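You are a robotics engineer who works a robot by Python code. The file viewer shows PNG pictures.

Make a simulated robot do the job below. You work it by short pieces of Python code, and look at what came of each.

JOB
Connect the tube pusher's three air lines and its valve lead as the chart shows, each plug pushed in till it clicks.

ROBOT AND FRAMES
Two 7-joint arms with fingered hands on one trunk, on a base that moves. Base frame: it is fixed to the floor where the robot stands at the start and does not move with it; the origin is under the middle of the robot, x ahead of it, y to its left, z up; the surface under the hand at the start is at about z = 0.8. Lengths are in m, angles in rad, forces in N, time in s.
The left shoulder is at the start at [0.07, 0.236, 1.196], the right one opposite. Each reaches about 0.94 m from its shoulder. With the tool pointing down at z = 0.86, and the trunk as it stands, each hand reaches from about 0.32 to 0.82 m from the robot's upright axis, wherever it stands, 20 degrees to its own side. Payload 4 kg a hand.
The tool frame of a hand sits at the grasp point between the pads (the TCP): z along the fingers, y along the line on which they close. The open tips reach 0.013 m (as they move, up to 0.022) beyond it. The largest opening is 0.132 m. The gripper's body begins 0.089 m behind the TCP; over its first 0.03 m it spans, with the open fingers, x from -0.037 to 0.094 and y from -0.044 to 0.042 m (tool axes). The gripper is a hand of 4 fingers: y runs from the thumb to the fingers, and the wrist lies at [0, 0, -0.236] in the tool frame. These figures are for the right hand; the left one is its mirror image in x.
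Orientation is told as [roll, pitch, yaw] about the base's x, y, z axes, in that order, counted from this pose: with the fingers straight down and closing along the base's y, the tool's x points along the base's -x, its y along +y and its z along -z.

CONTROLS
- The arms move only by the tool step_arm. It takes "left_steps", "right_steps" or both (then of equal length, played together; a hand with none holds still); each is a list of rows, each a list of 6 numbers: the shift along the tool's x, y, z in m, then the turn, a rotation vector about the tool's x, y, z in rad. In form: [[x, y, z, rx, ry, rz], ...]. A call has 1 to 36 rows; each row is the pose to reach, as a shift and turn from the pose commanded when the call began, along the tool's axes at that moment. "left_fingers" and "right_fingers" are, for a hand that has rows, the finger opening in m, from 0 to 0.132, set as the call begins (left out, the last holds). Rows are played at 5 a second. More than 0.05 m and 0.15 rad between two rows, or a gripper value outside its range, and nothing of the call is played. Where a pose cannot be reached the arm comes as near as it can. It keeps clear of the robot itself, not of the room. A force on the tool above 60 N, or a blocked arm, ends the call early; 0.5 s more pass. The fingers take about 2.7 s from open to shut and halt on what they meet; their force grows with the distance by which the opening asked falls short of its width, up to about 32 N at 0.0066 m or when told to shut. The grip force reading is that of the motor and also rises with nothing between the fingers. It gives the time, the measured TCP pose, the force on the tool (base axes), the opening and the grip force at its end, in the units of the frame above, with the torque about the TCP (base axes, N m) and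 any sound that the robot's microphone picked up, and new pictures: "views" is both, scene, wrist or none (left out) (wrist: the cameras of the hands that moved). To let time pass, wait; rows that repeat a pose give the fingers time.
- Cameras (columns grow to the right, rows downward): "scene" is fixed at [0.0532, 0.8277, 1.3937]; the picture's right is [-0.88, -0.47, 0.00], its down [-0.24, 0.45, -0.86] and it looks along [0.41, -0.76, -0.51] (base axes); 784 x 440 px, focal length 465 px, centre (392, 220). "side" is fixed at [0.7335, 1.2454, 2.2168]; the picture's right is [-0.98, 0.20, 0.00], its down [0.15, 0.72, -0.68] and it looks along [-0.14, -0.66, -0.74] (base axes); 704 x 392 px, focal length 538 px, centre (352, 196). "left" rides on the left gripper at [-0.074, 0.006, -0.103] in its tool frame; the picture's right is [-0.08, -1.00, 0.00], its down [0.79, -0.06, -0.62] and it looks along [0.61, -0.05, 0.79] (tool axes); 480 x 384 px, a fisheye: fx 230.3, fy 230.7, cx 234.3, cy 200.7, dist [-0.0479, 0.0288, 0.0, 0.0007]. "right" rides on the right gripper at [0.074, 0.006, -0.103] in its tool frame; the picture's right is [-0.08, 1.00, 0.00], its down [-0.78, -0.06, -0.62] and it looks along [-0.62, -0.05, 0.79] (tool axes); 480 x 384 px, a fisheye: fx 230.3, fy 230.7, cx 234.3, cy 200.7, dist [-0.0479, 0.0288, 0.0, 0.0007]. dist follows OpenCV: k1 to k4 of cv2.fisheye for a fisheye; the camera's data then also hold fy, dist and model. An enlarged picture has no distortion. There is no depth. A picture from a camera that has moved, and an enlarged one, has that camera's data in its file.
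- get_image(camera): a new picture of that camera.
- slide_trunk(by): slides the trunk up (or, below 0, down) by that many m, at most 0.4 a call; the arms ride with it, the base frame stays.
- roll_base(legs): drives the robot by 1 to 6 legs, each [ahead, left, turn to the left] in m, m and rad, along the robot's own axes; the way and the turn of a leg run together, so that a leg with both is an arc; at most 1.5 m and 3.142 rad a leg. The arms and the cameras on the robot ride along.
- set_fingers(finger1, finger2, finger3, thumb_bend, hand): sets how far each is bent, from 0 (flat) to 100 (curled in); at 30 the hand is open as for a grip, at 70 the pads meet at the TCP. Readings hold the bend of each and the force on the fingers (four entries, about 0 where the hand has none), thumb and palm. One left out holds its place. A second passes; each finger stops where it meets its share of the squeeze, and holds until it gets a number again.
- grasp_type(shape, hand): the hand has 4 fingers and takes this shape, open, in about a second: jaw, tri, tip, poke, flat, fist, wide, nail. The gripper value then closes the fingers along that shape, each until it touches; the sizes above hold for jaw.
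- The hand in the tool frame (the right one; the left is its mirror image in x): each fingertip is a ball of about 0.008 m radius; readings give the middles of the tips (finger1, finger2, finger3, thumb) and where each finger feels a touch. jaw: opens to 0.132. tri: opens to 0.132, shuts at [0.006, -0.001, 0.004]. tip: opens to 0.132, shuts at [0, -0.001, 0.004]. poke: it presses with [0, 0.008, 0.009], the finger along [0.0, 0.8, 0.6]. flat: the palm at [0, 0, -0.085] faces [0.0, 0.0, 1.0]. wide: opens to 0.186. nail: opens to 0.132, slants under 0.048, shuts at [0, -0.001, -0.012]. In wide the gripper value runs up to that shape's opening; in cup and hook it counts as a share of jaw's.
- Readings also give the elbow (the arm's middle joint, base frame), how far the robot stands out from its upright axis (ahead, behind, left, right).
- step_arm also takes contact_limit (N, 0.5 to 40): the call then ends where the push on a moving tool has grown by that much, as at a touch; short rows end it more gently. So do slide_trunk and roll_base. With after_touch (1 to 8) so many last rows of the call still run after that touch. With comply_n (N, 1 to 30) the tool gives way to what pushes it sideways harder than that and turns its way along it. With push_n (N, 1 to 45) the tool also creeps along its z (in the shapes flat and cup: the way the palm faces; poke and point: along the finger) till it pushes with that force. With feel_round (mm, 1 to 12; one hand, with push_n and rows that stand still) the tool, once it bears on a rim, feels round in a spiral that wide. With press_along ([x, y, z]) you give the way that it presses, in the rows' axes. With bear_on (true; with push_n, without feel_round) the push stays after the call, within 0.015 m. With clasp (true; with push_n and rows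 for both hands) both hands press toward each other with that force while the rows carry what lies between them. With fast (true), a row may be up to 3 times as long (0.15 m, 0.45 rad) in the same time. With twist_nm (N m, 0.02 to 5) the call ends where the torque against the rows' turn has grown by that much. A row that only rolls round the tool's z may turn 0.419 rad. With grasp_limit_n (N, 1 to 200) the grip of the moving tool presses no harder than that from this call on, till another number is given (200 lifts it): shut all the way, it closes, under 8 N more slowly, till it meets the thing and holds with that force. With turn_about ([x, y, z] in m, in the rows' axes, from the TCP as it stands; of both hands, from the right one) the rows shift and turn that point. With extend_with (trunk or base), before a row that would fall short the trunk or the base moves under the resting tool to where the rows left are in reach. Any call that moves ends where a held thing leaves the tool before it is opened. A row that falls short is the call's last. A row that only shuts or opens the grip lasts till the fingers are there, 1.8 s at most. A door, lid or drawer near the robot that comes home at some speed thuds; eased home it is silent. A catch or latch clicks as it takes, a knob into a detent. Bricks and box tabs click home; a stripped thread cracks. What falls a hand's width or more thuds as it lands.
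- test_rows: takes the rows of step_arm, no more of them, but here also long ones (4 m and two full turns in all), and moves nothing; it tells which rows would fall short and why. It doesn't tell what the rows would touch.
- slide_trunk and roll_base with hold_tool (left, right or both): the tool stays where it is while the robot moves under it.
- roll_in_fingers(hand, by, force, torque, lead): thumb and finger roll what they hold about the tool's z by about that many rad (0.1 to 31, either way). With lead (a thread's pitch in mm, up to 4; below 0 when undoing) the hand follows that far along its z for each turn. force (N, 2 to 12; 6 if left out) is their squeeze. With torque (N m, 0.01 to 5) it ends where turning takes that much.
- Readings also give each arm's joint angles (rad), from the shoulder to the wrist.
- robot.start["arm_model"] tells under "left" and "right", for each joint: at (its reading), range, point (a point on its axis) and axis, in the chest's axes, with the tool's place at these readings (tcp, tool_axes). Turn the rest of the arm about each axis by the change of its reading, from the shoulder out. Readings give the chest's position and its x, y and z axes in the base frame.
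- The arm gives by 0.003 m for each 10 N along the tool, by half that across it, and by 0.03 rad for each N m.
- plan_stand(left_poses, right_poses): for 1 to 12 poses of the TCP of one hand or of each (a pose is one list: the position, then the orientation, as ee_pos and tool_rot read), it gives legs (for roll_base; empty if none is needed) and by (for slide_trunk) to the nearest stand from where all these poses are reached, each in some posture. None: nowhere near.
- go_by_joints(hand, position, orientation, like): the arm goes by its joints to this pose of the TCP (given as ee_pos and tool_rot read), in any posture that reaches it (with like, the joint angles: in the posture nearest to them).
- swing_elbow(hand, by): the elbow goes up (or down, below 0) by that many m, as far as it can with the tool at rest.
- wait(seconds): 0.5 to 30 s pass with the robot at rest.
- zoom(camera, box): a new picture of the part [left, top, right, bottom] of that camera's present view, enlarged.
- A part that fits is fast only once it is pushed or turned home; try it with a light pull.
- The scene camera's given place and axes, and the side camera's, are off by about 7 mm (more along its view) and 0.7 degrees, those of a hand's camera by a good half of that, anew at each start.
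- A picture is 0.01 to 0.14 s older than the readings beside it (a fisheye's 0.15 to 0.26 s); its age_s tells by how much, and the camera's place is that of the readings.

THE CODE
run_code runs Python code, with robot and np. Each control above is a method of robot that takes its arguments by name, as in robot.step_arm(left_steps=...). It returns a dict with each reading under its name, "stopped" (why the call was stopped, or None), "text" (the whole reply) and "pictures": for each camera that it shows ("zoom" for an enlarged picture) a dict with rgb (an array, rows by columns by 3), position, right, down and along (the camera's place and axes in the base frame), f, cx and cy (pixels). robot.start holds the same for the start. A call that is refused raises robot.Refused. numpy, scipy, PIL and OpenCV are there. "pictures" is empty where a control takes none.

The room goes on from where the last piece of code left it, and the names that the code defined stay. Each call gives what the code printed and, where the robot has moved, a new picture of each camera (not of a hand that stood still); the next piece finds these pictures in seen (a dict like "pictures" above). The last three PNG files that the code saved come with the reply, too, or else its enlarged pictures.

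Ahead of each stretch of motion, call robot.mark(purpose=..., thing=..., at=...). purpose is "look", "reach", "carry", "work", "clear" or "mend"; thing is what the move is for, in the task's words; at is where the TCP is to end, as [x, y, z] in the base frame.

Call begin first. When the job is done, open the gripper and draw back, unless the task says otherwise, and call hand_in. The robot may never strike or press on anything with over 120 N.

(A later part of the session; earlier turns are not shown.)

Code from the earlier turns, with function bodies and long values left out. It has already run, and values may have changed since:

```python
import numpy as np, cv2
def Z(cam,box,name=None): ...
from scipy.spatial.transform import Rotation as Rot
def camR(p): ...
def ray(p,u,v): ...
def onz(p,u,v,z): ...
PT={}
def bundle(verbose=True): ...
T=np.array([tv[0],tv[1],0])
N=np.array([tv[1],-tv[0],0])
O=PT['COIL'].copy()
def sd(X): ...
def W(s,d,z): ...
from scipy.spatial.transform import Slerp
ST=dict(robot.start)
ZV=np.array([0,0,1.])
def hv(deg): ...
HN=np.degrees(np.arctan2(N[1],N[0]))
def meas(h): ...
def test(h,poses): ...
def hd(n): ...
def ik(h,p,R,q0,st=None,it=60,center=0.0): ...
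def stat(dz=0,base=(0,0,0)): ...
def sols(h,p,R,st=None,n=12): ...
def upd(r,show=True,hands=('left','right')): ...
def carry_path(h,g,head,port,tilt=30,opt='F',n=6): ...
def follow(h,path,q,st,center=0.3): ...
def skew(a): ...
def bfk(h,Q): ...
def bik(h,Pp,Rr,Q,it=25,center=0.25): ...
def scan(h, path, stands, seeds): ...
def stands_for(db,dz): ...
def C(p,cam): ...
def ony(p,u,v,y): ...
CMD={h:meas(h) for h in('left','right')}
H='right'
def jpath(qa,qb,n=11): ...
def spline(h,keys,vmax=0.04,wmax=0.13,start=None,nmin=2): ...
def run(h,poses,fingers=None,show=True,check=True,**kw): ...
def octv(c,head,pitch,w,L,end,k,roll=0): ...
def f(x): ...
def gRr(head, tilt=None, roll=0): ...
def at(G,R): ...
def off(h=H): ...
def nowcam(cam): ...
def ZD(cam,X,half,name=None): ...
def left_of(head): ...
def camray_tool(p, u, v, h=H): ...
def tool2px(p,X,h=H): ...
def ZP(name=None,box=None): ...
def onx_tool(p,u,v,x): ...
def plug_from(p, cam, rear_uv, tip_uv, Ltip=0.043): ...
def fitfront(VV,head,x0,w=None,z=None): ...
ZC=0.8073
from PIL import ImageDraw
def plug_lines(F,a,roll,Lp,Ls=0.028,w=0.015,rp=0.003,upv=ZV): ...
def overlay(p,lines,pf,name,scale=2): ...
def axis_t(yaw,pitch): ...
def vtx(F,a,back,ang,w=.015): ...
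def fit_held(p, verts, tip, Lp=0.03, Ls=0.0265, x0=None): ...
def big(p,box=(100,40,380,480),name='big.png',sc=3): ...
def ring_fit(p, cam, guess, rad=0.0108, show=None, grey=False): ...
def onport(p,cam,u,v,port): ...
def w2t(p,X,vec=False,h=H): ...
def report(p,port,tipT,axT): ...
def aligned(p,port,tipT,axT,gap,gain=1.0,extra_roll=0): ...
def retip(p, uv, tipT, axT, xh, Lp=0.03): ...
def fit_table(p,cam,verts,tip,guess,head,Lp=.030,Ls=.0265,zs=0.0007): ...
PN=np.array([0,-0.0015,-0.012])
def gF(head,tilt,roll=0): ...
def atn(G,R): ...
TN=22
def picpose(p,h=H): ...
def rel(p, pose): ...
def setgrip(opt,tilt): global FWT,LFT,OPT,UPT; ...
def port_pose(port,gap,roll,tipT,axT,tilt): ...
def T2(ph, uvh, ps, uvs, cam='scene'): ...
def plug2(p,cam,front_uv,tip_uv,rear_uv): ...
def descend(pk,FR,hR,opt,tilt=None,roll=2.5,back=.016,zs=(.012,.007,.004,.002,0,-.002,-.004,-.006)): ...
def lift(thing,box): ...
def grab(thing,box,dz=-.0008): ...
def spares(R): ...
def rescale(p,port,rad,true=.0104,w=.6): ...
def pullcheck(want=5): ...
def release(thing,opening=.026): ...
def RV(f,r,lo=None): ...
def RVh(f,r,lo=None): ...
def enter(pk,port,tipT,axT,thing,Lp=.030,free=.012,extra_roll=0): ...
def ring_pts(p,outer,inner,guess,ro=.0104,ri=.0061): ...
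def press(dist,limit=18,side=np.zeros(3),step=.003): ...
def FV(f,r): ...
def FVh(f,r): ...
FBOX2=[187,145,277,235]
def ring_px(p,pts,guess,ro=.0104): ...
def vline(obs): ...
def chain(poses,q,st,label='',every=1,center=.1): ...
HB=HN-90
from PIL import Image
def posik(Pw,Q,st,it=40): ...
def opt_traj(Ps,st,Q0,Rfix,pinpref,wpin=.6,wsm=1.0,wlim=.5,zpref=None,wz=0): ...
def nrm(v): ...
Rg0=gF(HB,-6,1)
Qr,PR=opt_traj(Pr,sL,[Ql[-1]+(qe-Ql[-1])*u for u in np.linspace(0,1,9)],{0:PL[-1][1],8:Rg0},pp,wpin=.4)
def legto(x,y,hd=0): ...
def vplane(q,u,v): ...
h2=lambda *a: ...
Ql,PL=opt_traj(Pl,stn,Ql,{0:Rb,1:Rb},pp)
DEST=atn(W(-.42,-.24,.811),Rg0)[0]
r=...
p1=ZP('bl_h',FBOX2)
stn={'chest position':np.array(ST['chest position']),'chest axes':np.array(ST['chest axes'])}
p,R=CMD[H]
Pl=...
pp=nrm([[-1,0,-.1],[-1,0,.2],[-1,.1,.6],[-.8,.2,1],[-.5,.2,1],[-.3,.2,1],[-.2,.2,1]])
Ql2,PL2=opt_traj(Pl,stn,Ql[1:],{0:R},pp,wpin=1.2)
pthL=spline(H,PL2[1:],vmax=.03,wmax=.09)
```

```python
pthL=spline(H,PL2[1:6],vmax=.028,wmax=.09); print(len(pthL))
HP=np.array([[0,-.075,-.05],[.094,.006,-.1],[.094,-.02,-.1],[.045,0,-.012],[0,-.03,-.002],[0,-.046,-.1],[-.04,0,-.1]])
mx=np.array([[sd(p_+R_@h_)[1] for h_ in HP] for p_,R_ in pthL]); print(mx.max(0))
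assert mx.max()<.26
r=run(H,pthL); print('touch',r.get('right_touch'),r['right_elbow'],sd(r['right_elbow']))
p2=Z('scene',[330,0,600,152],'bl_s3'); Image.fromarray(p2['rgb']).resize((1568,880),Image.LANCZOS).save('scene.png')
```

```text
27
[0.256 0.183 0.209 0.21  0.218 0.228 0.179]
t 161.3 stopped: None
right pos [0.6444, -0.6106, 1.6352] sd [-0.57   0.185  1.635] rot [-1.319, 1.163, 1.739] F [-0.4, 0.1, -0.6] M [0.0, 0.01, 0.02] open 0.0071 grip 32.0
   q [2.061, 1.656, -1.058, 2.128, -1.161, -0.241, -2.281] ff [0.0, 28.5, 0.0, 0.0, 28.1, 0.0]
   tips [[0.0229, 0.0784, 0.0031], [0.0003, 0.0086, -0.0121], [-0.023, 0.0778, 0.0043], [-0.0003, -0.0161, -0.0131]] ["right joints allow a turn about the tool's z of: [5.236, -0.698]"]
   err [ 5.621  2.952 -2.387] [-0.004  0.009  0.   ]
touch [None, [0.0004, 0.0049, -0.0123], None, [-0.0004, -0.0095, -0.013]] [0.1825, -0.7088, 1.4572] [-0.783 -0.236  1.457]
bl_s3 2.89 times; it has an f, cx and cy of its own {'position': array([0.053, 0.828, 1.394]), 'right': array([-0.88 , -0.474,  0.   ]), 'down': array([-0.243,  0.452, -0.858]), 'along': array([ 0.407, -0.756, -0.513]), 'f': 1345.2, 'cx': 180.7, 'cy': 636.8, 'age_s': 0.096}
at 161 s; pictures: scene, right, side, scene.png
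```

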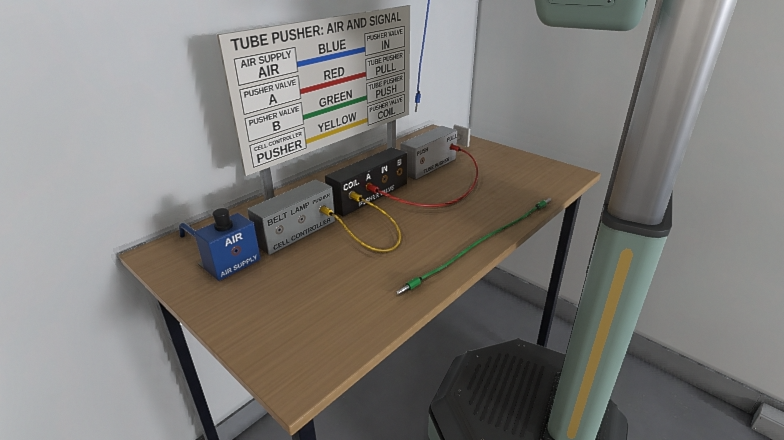

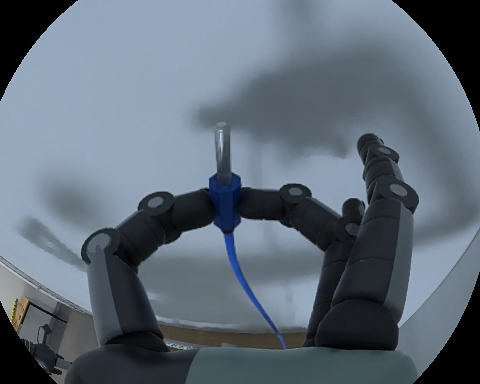

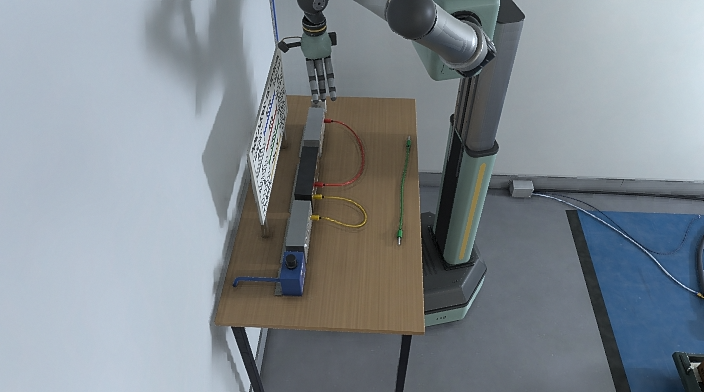

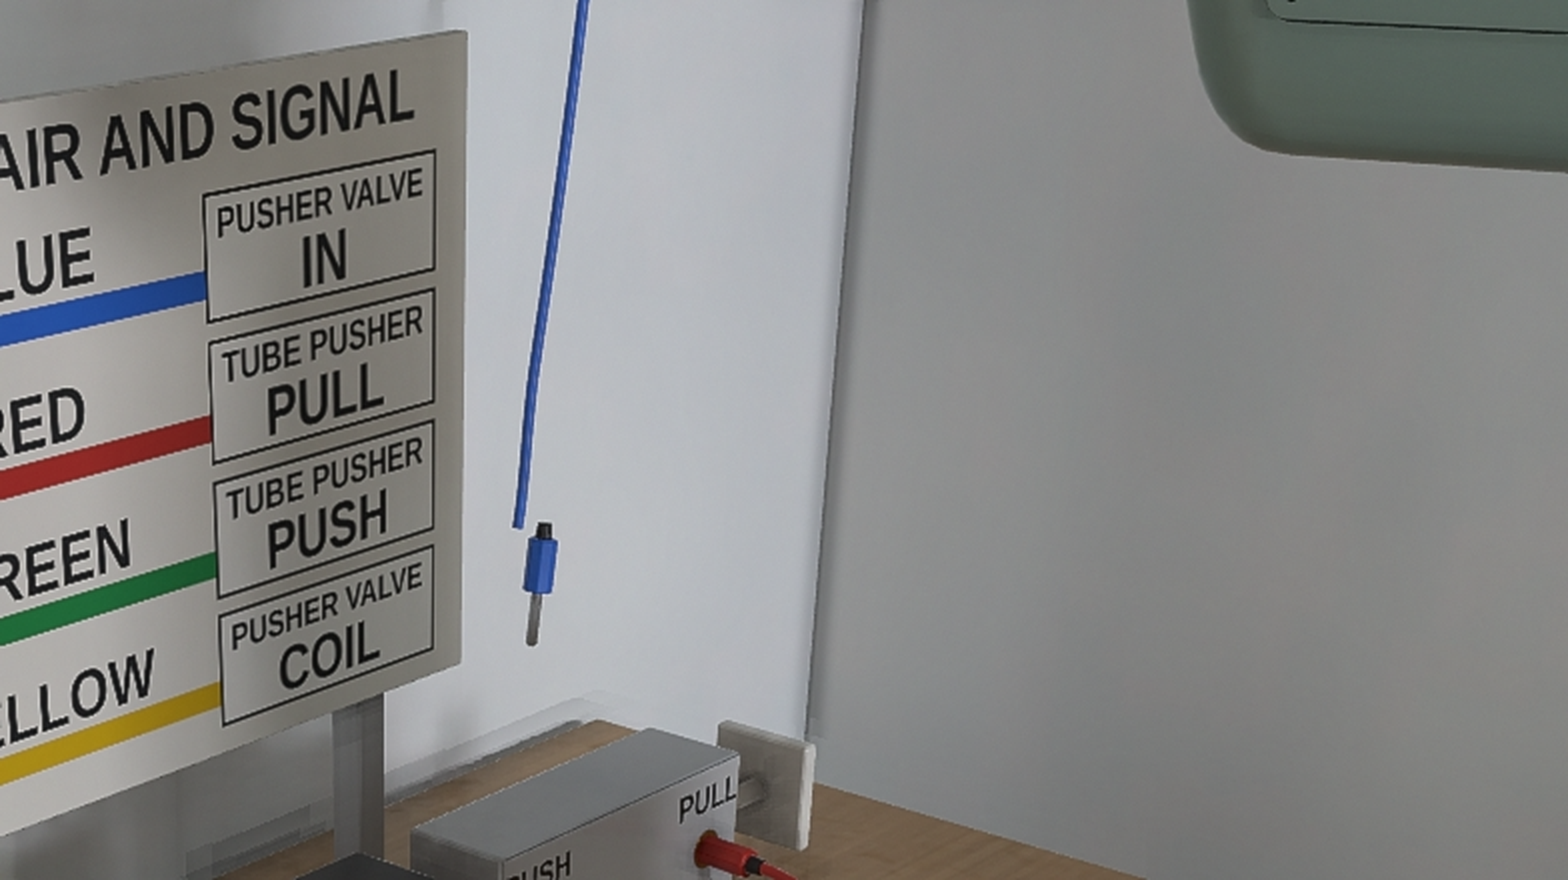

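```python
def ond(q,u,v,dd):
    o,d=ray(q,u,v); return o+d*((W(0,dd,0)-o)@N)/(d@N)
print(sd(ond(C(p2,'scene'),532/2,644/2,.17)))
ims=[]
import time
for i in range(4):
    p2=robot.zoom(camera='scene',box=[365,60,495,133])['pictures']['zoom']; ims.append(p2['rgb']); time.sleep(.35)
Image.fromarray(np.vstack([np.hstack(ims[:2]),np.hstack(ims[2:])])).save('scene.png')
```

```text
[-0.464  0.17   0.907]
at 166 s; pictures: scene.png
```

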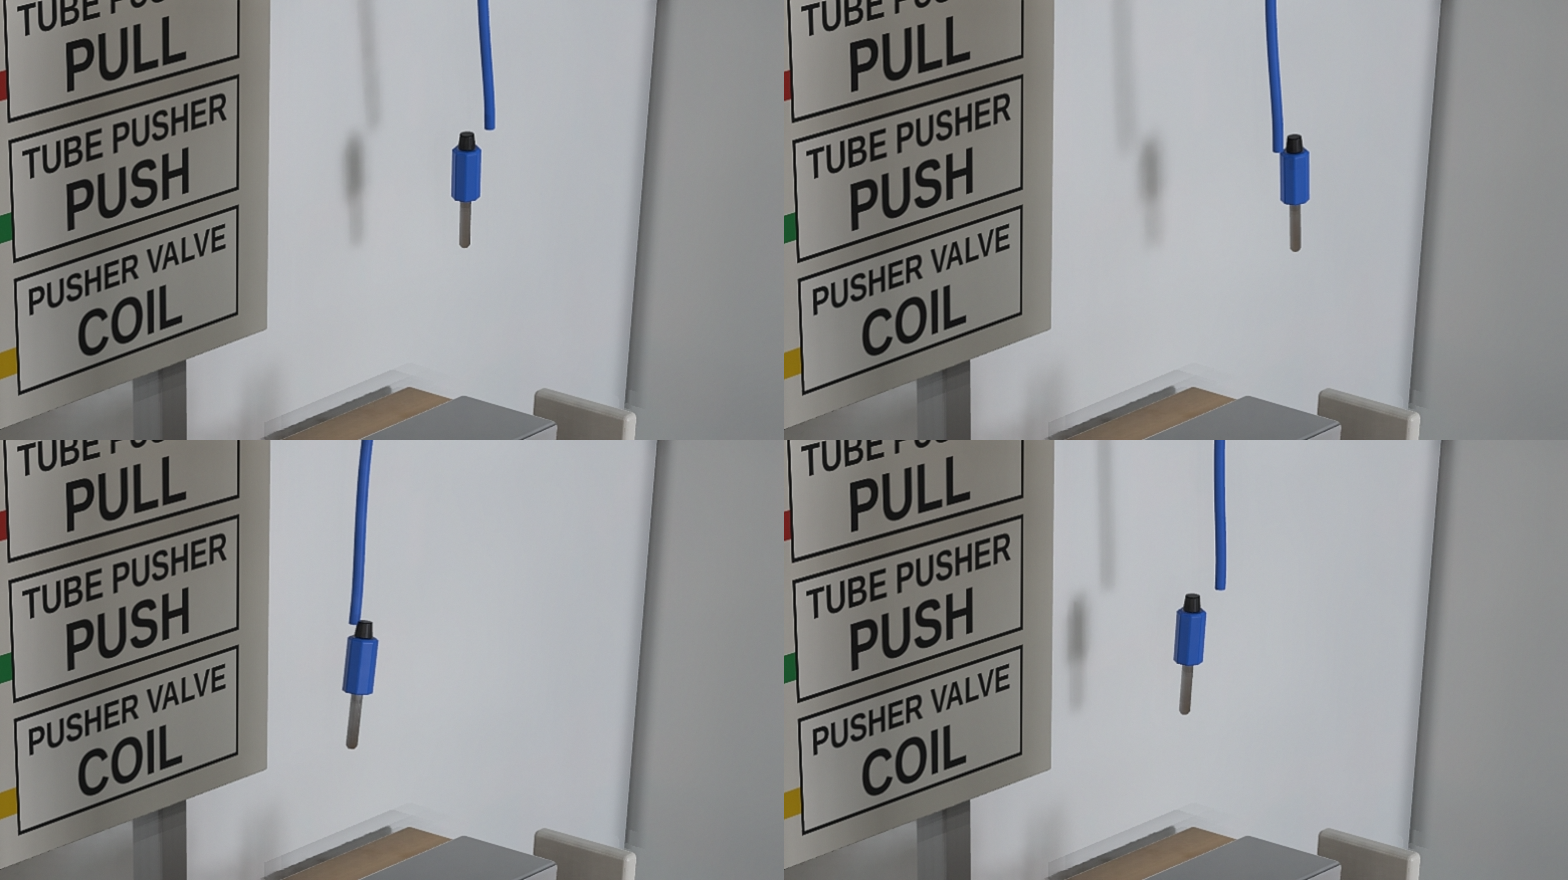

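```python
pth=spline(H,[(PL2[5][0]*.8+PL2[6][0]*.2+[0,0,.035],Slerp([0,1],Rot.from_matrix([PL2[5][1],PL2[6][1]]))(.4).as_matrix()),PL2[6]],vmax=.018,wmax=.05); print(len(pth))
r=run(H,pth); print('touch',r.get('right_touch'))
leg=legto(.043,.345); print(leg)
r=robot.roll_base(legs=[leg]); upd(r); print(r['robot x, y, heading']); CMD[H]=meas(H)
```

```text
11
t 173.4 stopped: None
right pos [0.5185, -0.557, 1.701] sd [-0.55   0.049  1.701] rot [-1.593, 1.315, 1.604] F [-0.7, -0.2, -0.5] M [-0.01, 0.03, 0.02] open 0.0071 grip 32.0
   q [2.227, 1.679, -0.742, 2.26, -1.417, 0.047, -2.264] ff [0.0, 28.9, 0.1, 0.0, 28.4, 0.1]
   tips [[0.0231, 0.0766, 0.004], [0.0003, 0.0086, -0.0121], [-0.0227, 0.078, 0.0042], [-0.0003, -0.0161, -0.0131]] ["right joints allow a turn about the tool's z of: [5.236, -0.698]"]
   err [7.084 5.975 0.711] [0.    0.012 0.004]
touch [None, [0.0002, 0.0042, -0.0114], None, [0.0005, -0.0103, -0.0139]]
[-0.07504004233117, 0.47218110089978843, -0.005]
t 176.9 stopped: None
left pos [0.5041, 0.5032, 1.3562] sd [ 0.471 -0.236  1.356] rot [0.0, 0.001, -0.002] F [-0.2, 0.1, 0.9] M [-0.03, -0.01, -0.03] open 0.1316 grip 0.0
   q [2.384, 0.567, -1.909, 1.936, -1.461, 0.672, -1.855] ff [0.0, 0.0, 0.0, 0.0, 0.0, 0.1]
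right pos [0.4389, -0.0895, 1.7011] sd [-0.119 -0.147  1.701] rot [-1.605, 1.318, 1.582] F [1.2, -0.6, -0.9] M [-0.03, 0.0, 0.0] open 0.0071 grip 32.2
   q [2.225, 1.682, -0.745, 2.262, -1.41, 0.044, -2.267] ff [0.0, 28.8, 0.0, 0.0, 28.7, 0.0]
[0.0462, 0.3478, -0.002]
at 177 s; pictures: scene, right, left, side
```

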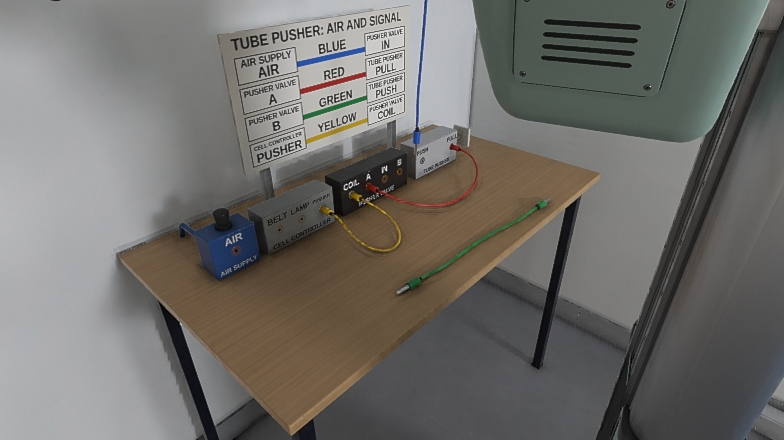

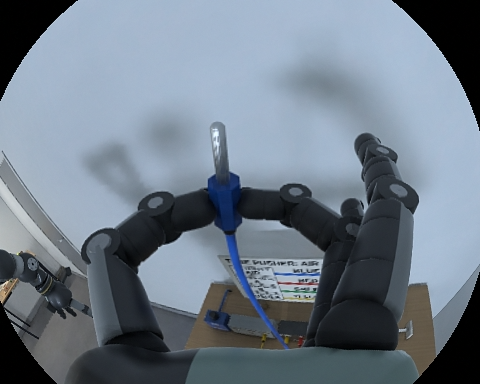

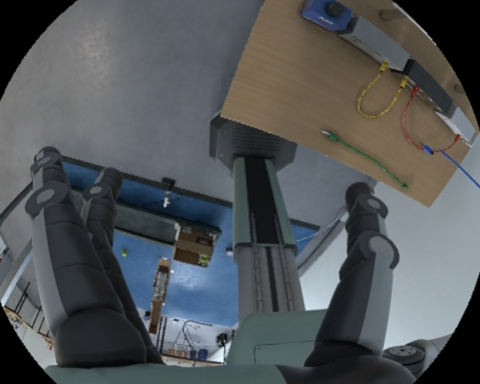

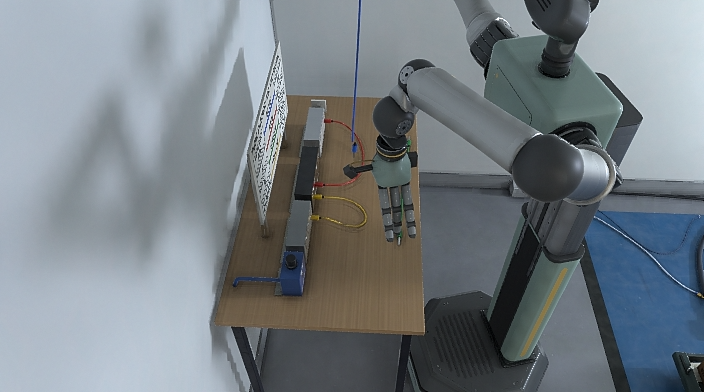

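```python
def bluept(p,box):
    im=p['rgb'].astype(int); x0,y0,x1,y1=box; s=im[y0:y1,x0:x1]
    m=(s[...,2]-s[...,0]>55)&(s[...,2]-s[...,1]>35); ys,xs=np.nonzero(m)
    if len(ys)==0: return None
    k=ys>=ys.max()-5; return xs[k].mean()+x0,ys[k].mean()+y0
for i in range(10):
    a=robot.get_image(camera='side'); pa=a['pictures']['side']; uv=bluept(pa,(328,60,400,230))
    print(uv, None if uv is None else sd(onz(C(pa,'side'),*uv,1.0)).round(3)); time.sleep(.12)
stn={'chest position':np.array(ST['chest position']),'chest axes':np.array(ST['chest axes'])}
p,R=CMD[H]; Rend=gF(HB,-6,8)
Pr=np.array([p+R@PN,W(.08,-.19,1.665),W(.265,-.205,1.545),W(.14,-.205,1.44),W(-.02,-.205,1.29),W(-.21,-.215,1.10),W(-.37,-.23,.95),W(-.455,-.238,.855),W(-.47,-.24,.822)])
pp=nrm([[-.2,.1,1],[-.1,.3,1],[0,.5,1],[-.3,.5,1],[-.6,.5,.8],[-1,.3,.6],[-1,.1,.3],[-1,0,0],[-1,0,0]])
Q0=Qr.copy(); Q0[0]=ST['right_joint angles']
Qr2,PR2=opt_traj(Pr,stn,Q0,{0:R,8:Rend},pp,wpin=.7)
t=test(H,PR2[1:])
```

```text
(np.float64(354.5), np.float64(140.5)) [-0.127 -0.133  1.   ]
(np.float64(359.4), np.float64(141.05)) [-0.125 -0.15   1.   ]
(np.float64(364.3636363636364), np.float64(143.5)) [-0.114 -0.167  1.   ]
(np.float64(366.4), np.float64(147.05)) [-0.097 -0.175  1.   ]
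(np.float64(364.4347826086956), np.float64(149.3913043478261)) [-0.085 -0.168  1.   ]
(np.float64(360.1578947368421), np.float64(149.1578947368421)) [-0.085 -0.154  1.   ]
(np.float64(355.5), np.float64(147.27272727272725)) [-0.094 -0.138  1.   ]
(np.float64(353.5), np.float64(143.5)) [-0.112 -0.13   1.   ]
(np.float64(355.3157894736842), np.float64(141.1578947368421)) [-0.124 -0.136  1.   ]
(np.float64(359.4), np.float64(141.05)) [-0.125 -0.15   1.   ]
[-0.12 -0.16  1.7 ] [ 1.53  2.03 -0.37  2.29 -0.93  0.14 -2.22] m0.23 z [0.31 0.95 0.01] pin [-0.24  0.07  0.97] elb [-0.35 -0.57  1.48] wr [-0.19 -0.37  1.7 ]
[ 0.08 -0.19  1.67] [ 1.59  1.68 -0.55  2.33 -0.67  0.39 -2.21] m0.18 z [ 0.86  0.51 -0.06] pin [-0.08  0.25  0.96] elb [-0.35 -0.45  1.47] wr [-0.11 -0.3   1.68]
[ 0.26 -0.21  1.54] [ 1.45  1.22 -0.92  2.3  -0.44  0.39 -2.31] m0.22 z [ 0.99 -0.05 -0.11] pin [0.12 0.51 0.85] elb [-0.28 -0.29  1.45] wr [ 0.04 -0.19  1.57]
[ 0.14 -0.2   1.44] [ 1.37  1.68 -1.11  2.37 -0.35  0.66 -2.38] m0.14 z [ 0.96  0.   -0.26] pin [0.2  0.65 0.73] elb [-0.35 -0.43  1.46] wr [-0.08 -0.2   1.5 ]
[-0.02 -0.2   1.29] [ 1.18  2.08 -1.38  2.31 -0.39  0.73 -2.33] m0.20 z [ 0.87  0.2  -0.46] pin [-0.07  0.96  0.29] elb [-0.35 -0.56  1.5 ] wr [-0.21 -0.25  1.39]
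[-0.21 -0.21  1.1 ] [ 0.95  2.04 -1.63  1.97 -0.44  0.55 -2.03] m0.52 z [ 0.57  0.28 -0.78] pin [-0.64  0.74 -0.2 ] elb [-0.35 -0.53  1.52] wr [-0.34 -0.28  1.27]
[-0.37 -0.23  0.95] [ 0.81  1.73 -1.78  1.46 -0.44  0.45 -1.72] m0.79 z [ 0.26  0.14 -0.96] pin [-0.93  0.29 -0.21] elb [-0.35 -0.45  1.46] wr [-0.43 -0.26  1.16]
[-0.45 -0.24  0.86] [ 0.71  1.39 -1.89  0.95 -0.43  0.51 -1.52] m0.67 z [ 0.08 -0.01 -1.  ] pin [-0.99  0.07 -0.08] elb [-0.32 -0.38  1.37] wr [-0.47 -0.24  1.08]
[-0.46 -0.24  0.83] [ 0.67  1.17 -1.99  0.6  -0.47  0.73 -1.42] m0.57 z [ 0.09 -0.12 -0.99] pin [-1.   -0.01 -0.09] elb [-0.28 -0.35  1.31] wr [-0.48 -0.22  1.05]
right every row is in reach
right fingertips at the last pose, as now bent (base frame): [[0.174, -0.401, 0.818], [0.247, -0.398, 0.827], [0.186, -0.356, 0.822], [0.271, -0.404, 0.825]]
at 185 s; pictures: scene, side
```

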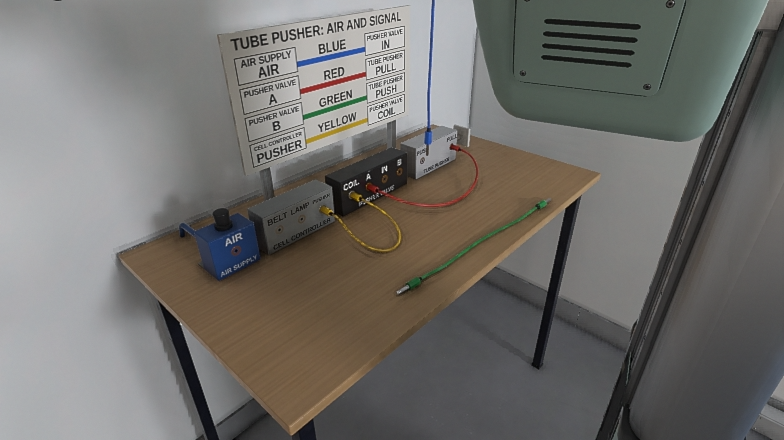

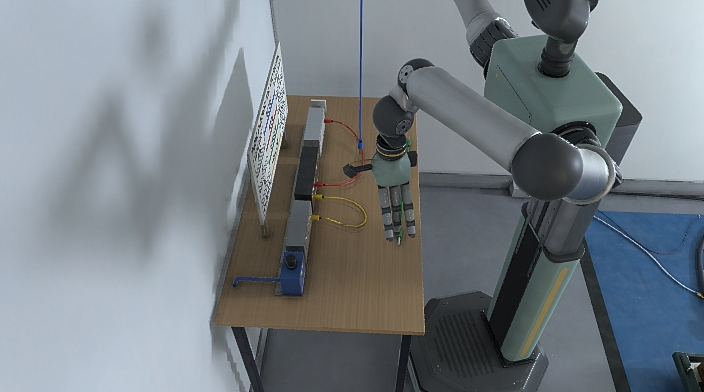

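```python
Rend=gF(HB,-6,12)
Pr=np.array([p+R@PN,W(.08,-.19,1.675),W(.235,-.205,1.62),W(.265,-.208,1.56),W(.215,-.205,1.50),W(.12,-.203,1.43),W(-.02,-.205,1.29),W(-.21,-.215,1.10),W(-.37,-.23,.95),W(-.45,-.238,.86),W(-.465,-.24,.825)])
pp=nrm([[-.2,.1,1],[-.1,.3,1],[0,.4,1],[0,.5,1],[-.1,.5,1],[-.3,.5,1],[-.6,.5,.8],[-1,.3,.6],[-1,.1,.3],[-1,0,0],[-1,0,0]])
Q0=Qr2[[0,1,2,2,2,3,4,5,6,7,8]]
Qr3,PR3=opt_traj(Pr,stn,Q0,{0:R,10:Rend},pp,wpin=.7)
PR3=[atn(Pr[k],PR3[k][1]) for k in range(len(Pr))]; PR3[-1]=atn(Pr[-1],Rend)
t=test(H,PR3[1:])
assert 'every row is in reach' in t['text']
pth=spline(H,PR3[1:6],vmax=.028,wmax=.09); print(len(pth))
r=run(H,pth); print('touch',r.get('right_touch'))
```

```text
[-0.12 -0.16  1.7 ] [ 1.53  2.03 -0.37  2.28 -0.94  0.13 -2.22] m0.23 z [0.31 0.95 0.01] pin [-0.24  0.07  0.97] elb [-0.35 -0.57  1.48] wr [-0.19 -0.37  1.7 ]
[ 0.08 -0.19  1.68] [ 1.59  1.67 -0.53  2.33 -0.67  0.37 -2.2 ] m0.19 z [ 0.86  0.51 -0.03] pin [-0.11  0.24  0.96] elb [-0.35 -0.44  1.47] wr [-0.11 -0.3   1.68]
[ 0.23 -0.21  1.62] [ 1.52  1.27 -0.82  2.27 -0.42  0.39 -2.28] m0.24 z [ 1.    0.02 -0.02] pin [0.01 0.41 0.91] elb [-0.29 -0.31  1.46] wr [ 0.01 -0.21  1.62]
[ 0.26 -0.21  1.56] [ 1.45  1.22 -1.04  2.25 -0.22  0.47 -2.36] m0.27 z [ 0.99 -0.16  0.02] pin [0.06 0.5  0.87] elb [-0.28 -0.29  1.44] wr [ 0.04 -0.17  1.56]
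[ 0.21 -0.2   1.5 ] [ 1.38  1.41 -1.22  2.28 -0.03  0.64 -2.44] m0.24 z [ 0.98 -0.19  0.04] pin [0.07 0.53 0.84] elb [-0.31 -0.34  1.44] wr [-0.01 -0.16  1.49]
[ 0.12 -0.2   1.43] [ 1.3   1.72 -1.42  2.3   0.12  0.81 -2.51] m0.21 z [ 1.   -0.08  0.04] pin [0.02 0.62 0.79] elb [-0.35 -0.44  1.45] wr [-0.1  -0.18  1.42]
[-0.02 -0.2   1.29] [ 1.13  2.04 -1.7   2.23  0.13  0.89 -2.47] m0.29 z [ 0.96  0.23 -0.13] pin [-0.14  0.87  0.47] elb [-0.35 -0.54  1.5 ] wr [-0.24 -0.25  1.32]
[-0.21 -0.21  1.1 ] [ 0.96  2.03 -1.89  1.9   0.03  0.71 -2.17] m0.53 z [ 0.69  0.44 -0.58] pin [-0.56  0.82 -0.05] elb [-0.35 -0.54  1.51] wr [-0.37 -0.31  1.23]
[-0.37 -0.23  0.95] [ 0.87  1.74 -1.98  1.42 -0.12  0.59 -1.75] m0.58 z [ 0.36  0.27 -0.89] pin [-0.88  0.41 -0.23] elb [-0.35 -0.45  1.45] wr [-0.45 -0.29  1.15]
[-0.45 -0.24  0.86] [ 0.8   1.4  -2.07  0.94 -0.27  0.62 -1.46] m0.49 z [ 0.15  0.03 -0.99] pin [-0.98  0.11 -0.15] elb [-0.32 -0.38  1.37] wr [-0.48 -0.25  1.08]
[-0.46 -0.24  0.83] [ 0.76  1.12 -2.21  0.57 -0.42  0.81 -1.31] m0.36 z [ 0.09 -0.19 -0.98] pin [-1.   -0.02 -0.09] elb [-0.27 -0.33  1.31] wr [-0.48 -0.2   1.05]
right every row is in reach
right fingertips at the last pose, as now bent (base frame): [[0.178, -0.402, 0.822], [0.251, -0.4, 0.826], [0.191, -0.358, 0.827], [0.275, -0.406, 0.822]]
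24
t 189.9 stopped: None
right pos [0.4489, 0.1684, 1.429] sd [ 0.133 -0.204  1.429] rot [-1.633, 0.912, 2.921] F [-0.5, 0.3, 0.5] M [-0.01, -0.01, 0.01] open 0.0072 grip 32.2
   q [1.374, 1.731, -1.475, 2.32, 0.103, 0.813, -2.51] ff [0.0, 29.2, 0.0, 0.0, 28.5, 0.1]
   tips [[0.0231, 0.0766, 0.004], [0.0003, 0.0086, -0.0121], [-0.0227, 0.078, 0.0042], [-0.0003, -0.0161, -0.0131]] ["right joints allow a turn about the tool's z of: [5.411, -0.349]"]
   err [-0.6    1.364 -0.521] [ 0.    -0.005  0.005]
touch [None, [-0.0002, 0.0046, -0.011], None, [0.0001, -0.01, -0.0129]]
at 190 s; pictures: scene, right, side
```

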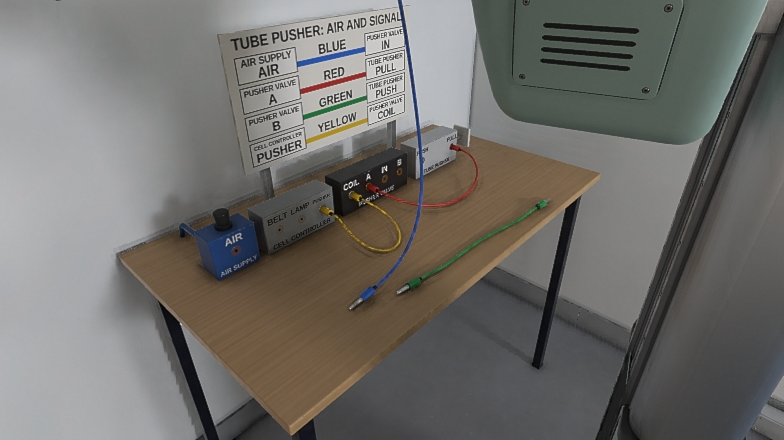

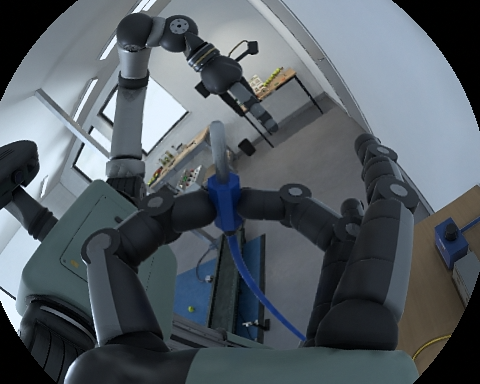

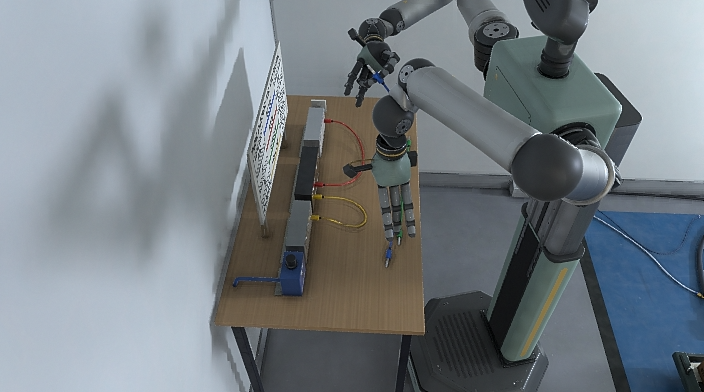

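```python
q=C(seen['scene'],'scene'); print([sd(onz(q,*uv,ZC)).round(3) for uv in [(349,308),(362,298),(375,289)]])
stip=sd(onz(q,349,308,ZC))[0]; print('straight end at',stip-.735)
Pn=[W(-.01,-.175,1.29),W(-.20,-.18,1.10),W(-.36,-.21,.95),W(-.44,-.234,.86),W(-.46,-.24,.822)]
keys=[atn(Pn[k],PR3[6+k][1]) for k in range(5)]
pth=spline(H,keys,vmax=.032,wmax=.1); print(len(pth))
r=run(H,pth); print('touch',r.get('right_touch'))
pp_,RR_=meas(H); print('tips',[sd(pp_+RR_@np.array(t)).round(4) for t in ST['right_fingertips']])
```

```text
[array([ 0.25 , -0.255,  0.807]), array([ 0.215, -0.253,  0.807]), array([ 0.179, -0.252,  0.807])]
straight end at -0.4850955431190504
30
t 198.3 stopped: None
right pos [0.2594, -0.3948, 0.8101] sd [-0.46  -0.243  0.81 ] rot [0.21, -0.105, 1.288] F [0.2, 0.3, -0.9] M [-0.01, -0.01, 0.03] open 0.0072 grip 32.1
   q [0.681, 1.047, -2.217, 0.419, -0.358, 0.923, -1.253] ff [0.0, 29.1, 0.0, 0.0, 28.4, 0.0]
   tips [[0.0231, 0.0766, 0.004], [0.0003, 0.0086, -0.0121], [-0.0227, 0.078, 0.0042], [-0.0003, -0.0161, -0.0131]] ["right joints allow a turn about the tool's z of: [4.363, -2.094]"]
   err [ 1.065 -1.278 -0.538] [ 0.002 -0.001 -0.002]
touch [None, [-0.0003, 0.005, -0.011], None, [0.0007, -0.0098, -0.0125]]
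tips [array([-0.482, -0.319,  0.82 ]), array([-0.461, -0.248,  0.824]), array([-0.437, -0.319,  0.825]), array([-0.461, -0.224,  0.82 ])]
at 198 s; pictures: scene, right, side
```

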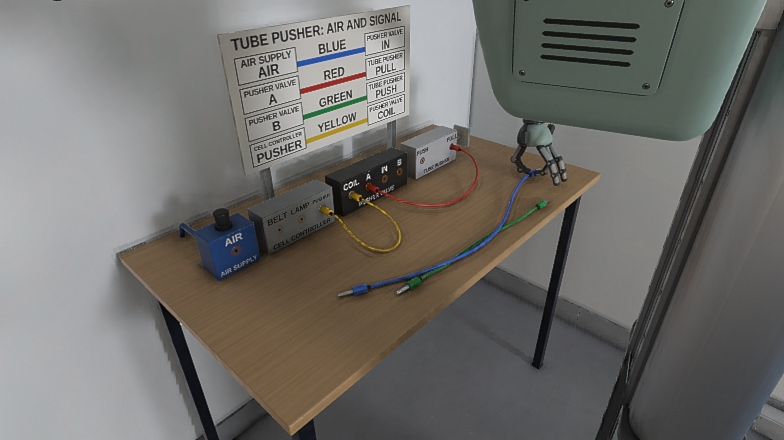

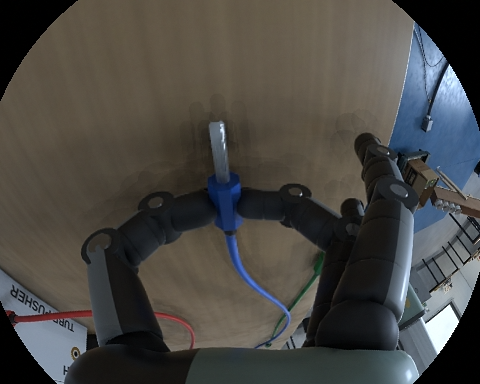

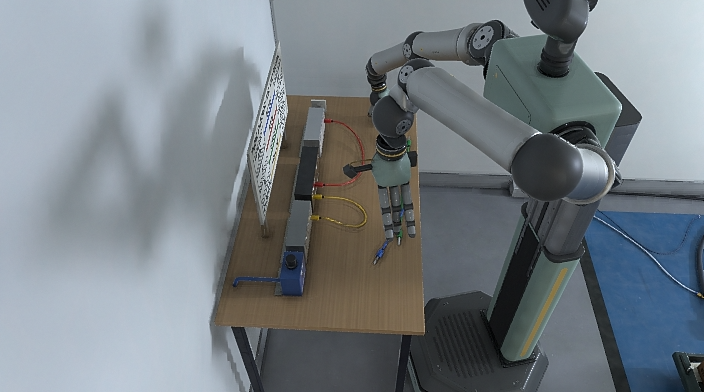

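```python
def topview(p,cam,z=.803,s0=.48,s1=-.65,d0=.1,d1=-.4,res=.00075,name='top.png'):
    q=C(p,cam); ss=np.arange(s0,s1,-res); dd=np.arange(d0,d1,-res); S,D=np.meshgrid(ss,dd)
    X=O+S[...,None]*T+D[...,None]*N+z*ZV; Xc=(X-q['position'])@camR(q)
    u=q['f']*Xc[...,0]/Xc[...,2]+q['cx']; v=q['f']*Xc[...,1]/Xc[...,2]+q['cy']
    im=Image.fromarray(cv2.remap(p['rgb'],(u-.5).astype(np.float32),(v-.5).astype(np.float32),cv2.INTER_CUBIC)); dr=ImageDraw.Draw(im)
    for s_ in np.arange(-.6,.45,.1):
        x=(s0-s_)/res; dr.line([(x,0),(x,8)],fill='white'); dr.text((x+2,8),'%.1f'%s_,fill='white')
        for d_ in np.arange(-.3,.05,.1): y=(d0-d_)/res; dr.ellipse([x-1,y-1,x+1,y+1],fill='white')
    for d_ in np.arange(-.3,.05,.1): dr.text((2,(d0-d_)/res-5),'%.1f'%d_,fill='white')
    im.save(name)
def look_top():
    p=robot.zoom(camera='scene',box=[190,110,620,351])['pictures']['zoom']; topview(p,'scene'); return p
ps=look_top()
```

```text
at 198 s; pictures: top.png
```

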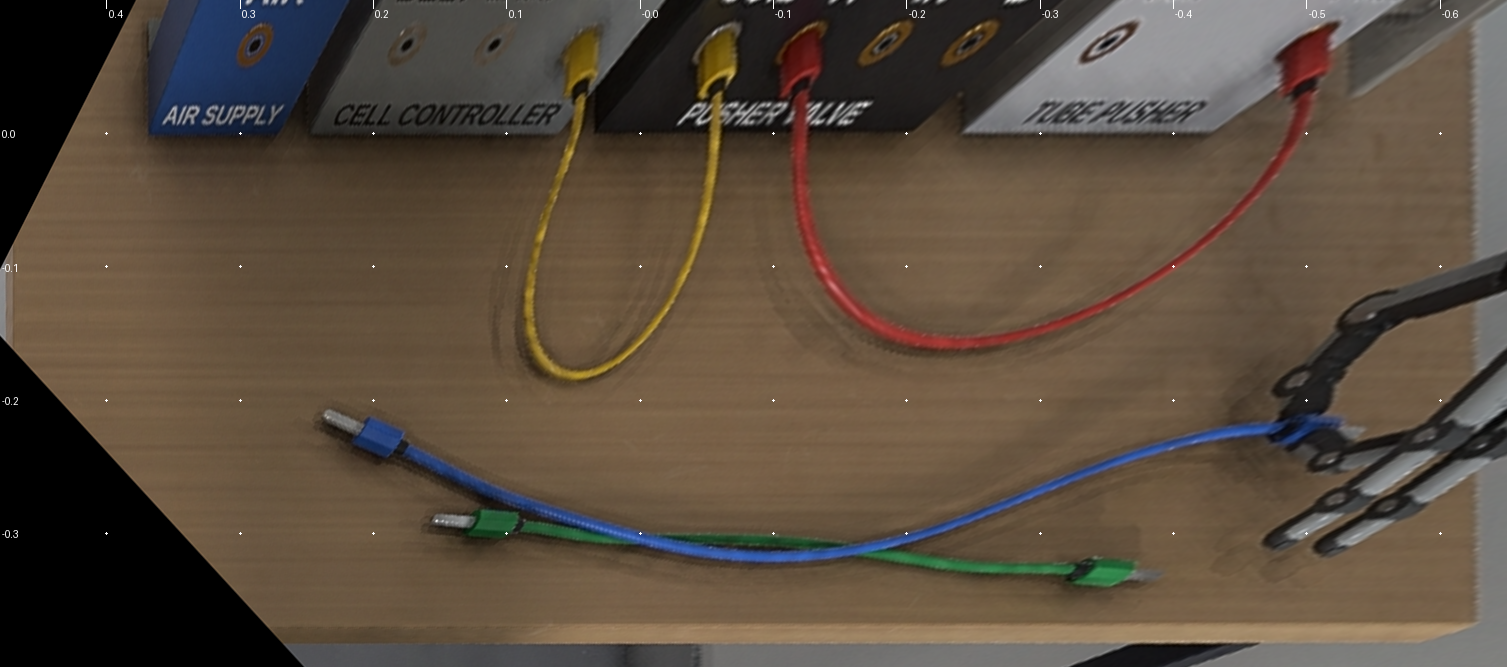

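```python
p,R=CMD[H]
r=run(H,[(p+[0,0,z],R) for z in(-.005,-.0085)],contact_limit=3)
p,R=CMD[H]
robot.mark(purpose='clear',thing='blue air line, right plug',at=list(map(float,p+[0,0,.06])))
r=run(H,[(p,R)],fingers=.026); print('touch',r.get('right_touch'))
ps=ZD('scene',W(.2,-.228,ZC),22,'blL'); Image.fromarray(ps['rgb']).resize((1568,880),Image.LANCZOS).save('scene.png')
```

```text
t 199.2 stopped: None
right pos [0.2583, -0.3951, 0.8008] sd [-0.46  -0.244  0.801] rot [0.21, -0.105, 1.288] F [0.0, -0.3, -0.1] M [0.03, -0.01, -0.01] open 0.0072 grip 32.2
   q [0.613, 0.998, -2.206, 0.321, -0.295, 0.972, -1.197] ff [0.0, 29.1, 0.1, 0.1, 28.3, 0.0]
   tips [[0.0231, 0.0766, 0.004], [0.0003, 0.0086, -0.0121], [-0.0227, 0.078, 0.0042], [-0.0003, -0.0161, -0.0131]] ["right joints allow a turn about the tool's z of: [4.189, -2.443]"]
   err [-0.035 -1.578 -1.338] [ 0.002 -0.001 -0.002]
t 201.0 stopped: None
right pos [0.2598, -0.3947, 0.8033] sd [-0.46  -0.242  0.803] rot [0.209, -0.104, 1.29] F [-1.4, 1.0, 3.5] M [-0.06, -0.09, -0.02] open 0.0284 grip 0.1
   q [0.614, 1.0, -2.204, 0.325, -0.297, 0.97, -1.201] ff [0.1, 0.0, 0.0, 0.0, 3.4, 0.1]
   tips [[0.0234, 0.1006, -0.0111], [0.0004, 0.0213, -0.011], [-0.0237, 0.0983, -0.008], [-0.0003, -0.0259, -0.0124]] ["right joints allow a turn about the tool's z of: [4.189, -2.443]"]
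   err [ 1.465 -1.178  1.162] [ 0.001 -0.002  0.   ]
touch [None, None, None, [0.0049, -0.0272, -0.0042]]
blL f 4611.9 expected at [392.4 215.4]
at 201 s; pictures: scene, right, side, scene.png
```

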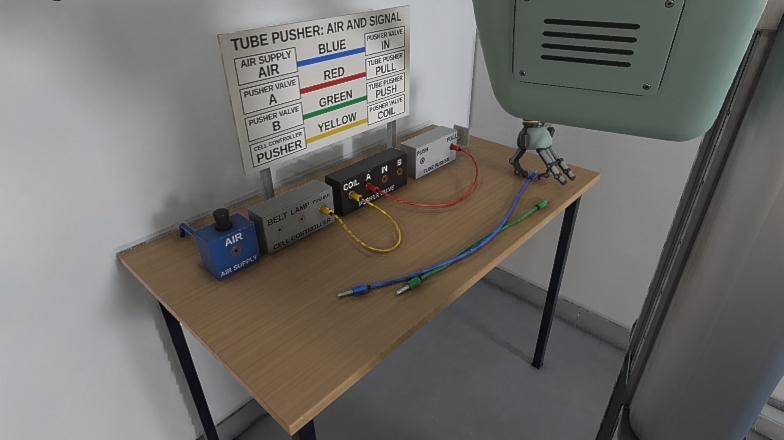

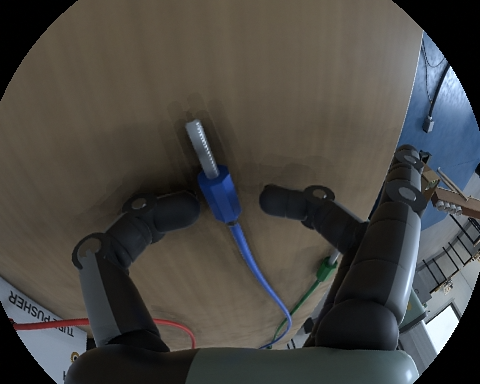

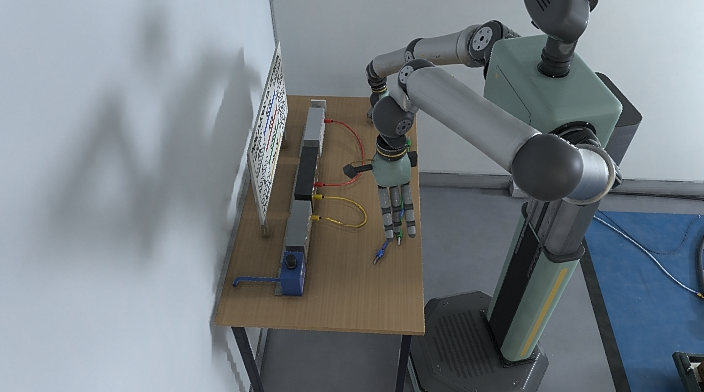

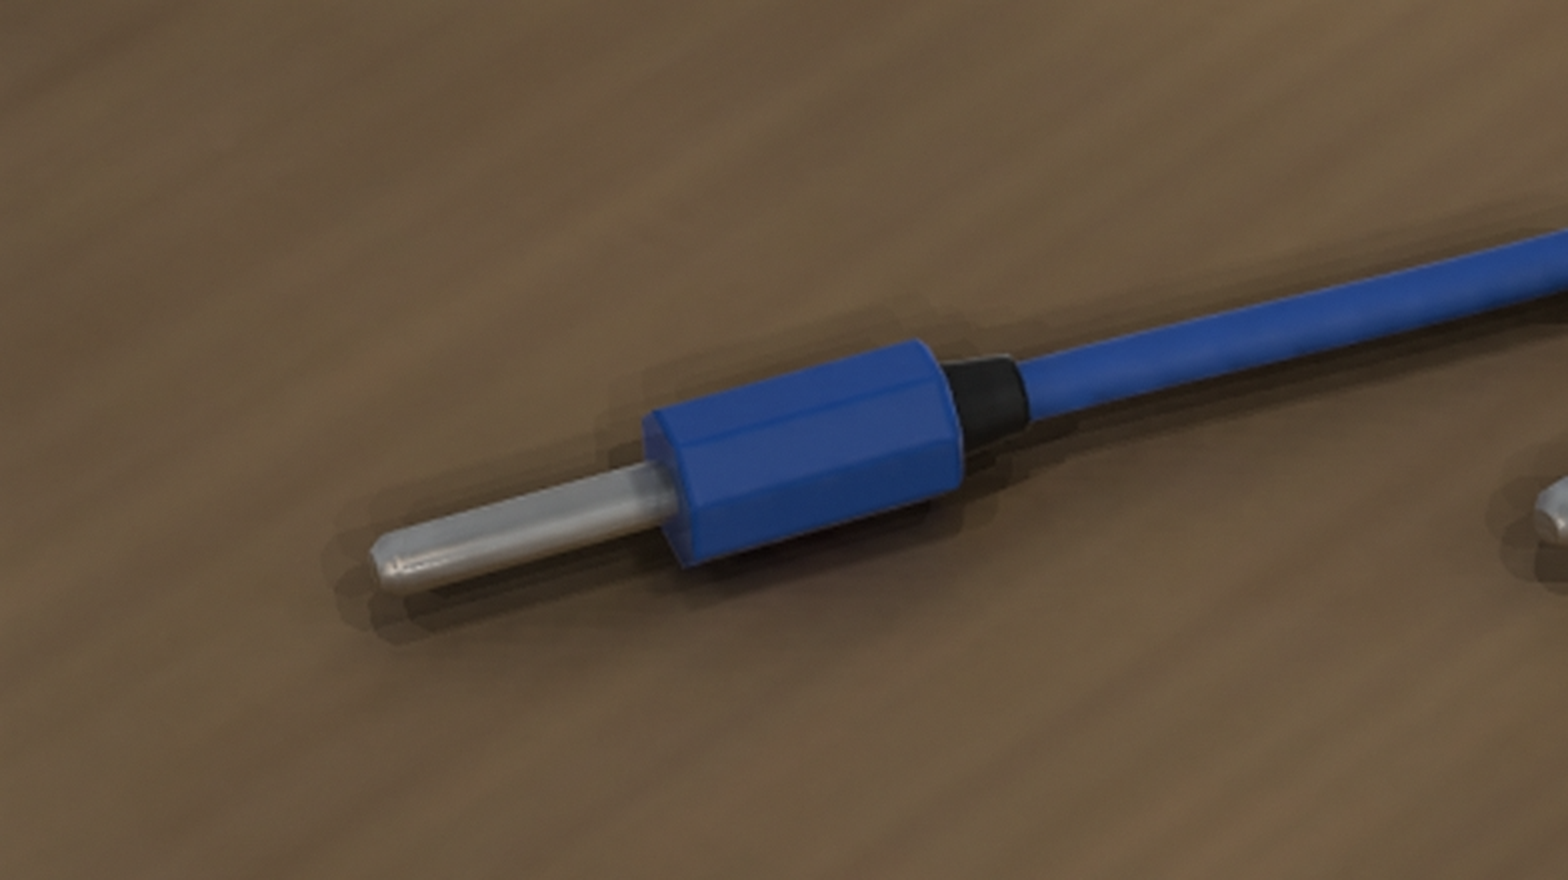

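```python
FR,hR=plug2(ps,'scene',(667/2,487/2),(382/2,566/2),(1022/2,390/2))
G=FR-.016*hv(hR); G[2]=.811; Rg=gRr(hR,TN,2.5); hov=atn(G+[0,0,.022],Rg)
p,R=CMD[H]
keys=[(p+[0,0,.03],R),atn(W(-.38,-.24,.89),gRr(72,9,8)),atn(W(.0,-.24,.92),gRr(62,16,4)),atn(G-.01*hv(hR)+[0,0,.06],Rg),hov]
pth=spline(H,keys,vmax=.042); print(len(pth))
setgrip('R',TN)
# look ahead: AIR insertion in reach?
fin=[atn(PT['AIR']-.06*N,gRr(HN,TN,10)),atn(PT['AIR']-.014*N,gRr(HN,TN,10))]
t=test(H,keys+[atn(G,Rg)]+fin)
assert 'every row is in reach' in t['text']
robot.mark(purpose='reach',thing='blue air line, left plug',at=list(map(float,atn(G,Rg)[0])))
r=run(H,pth)
p1=ZP('hov',[187,140,277,230]); B=big(p1,(100,0,380,480),sc=2)
```

```text
front [ 0.213 -0.226  0.807] head 51.1 pin 0.0288 back 0.0367
20
right every row is in reach
right fingertips at the last pose, as now bent (base frame): [[0.687, 0.402, 0.858], [0.687, 0.319, 0.852], [0.728, 0.386, 0.872], [0.674, 0.274, 0.846]]
t 206.1 stopped: None
right pos [0.4392, 0.2431, 0.8212] sd [ 0.203 -0.232  0.821] rot [0.048, -0.385, 0.876] F [0.7, 0.3, -0.3] M [0.0, 0.01, -0.02] open 0.0264 grip 0.1
   q [0.88, 0.745, -1.85, 1.782, -0.424, -0.532, -0.262] ff [0.0, 0.1, 0.1, 0.0, 0.0, 0.1]
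   tips [[0.023, 0.0995, -0.0101], [0.0004, 0.0213, -0.011], [-0.0237, 0.0983, -0.008], [-0.0004, -0.0231, -0.0122]] ["right joints allow a turn about the tool's z of: [4.887, -3.142]"]
   err [-0.305 -0.772 -0.75 ] [ 0.002 -0.     0.002]
at 206 s; pictures: scene, right, side, big.png
```

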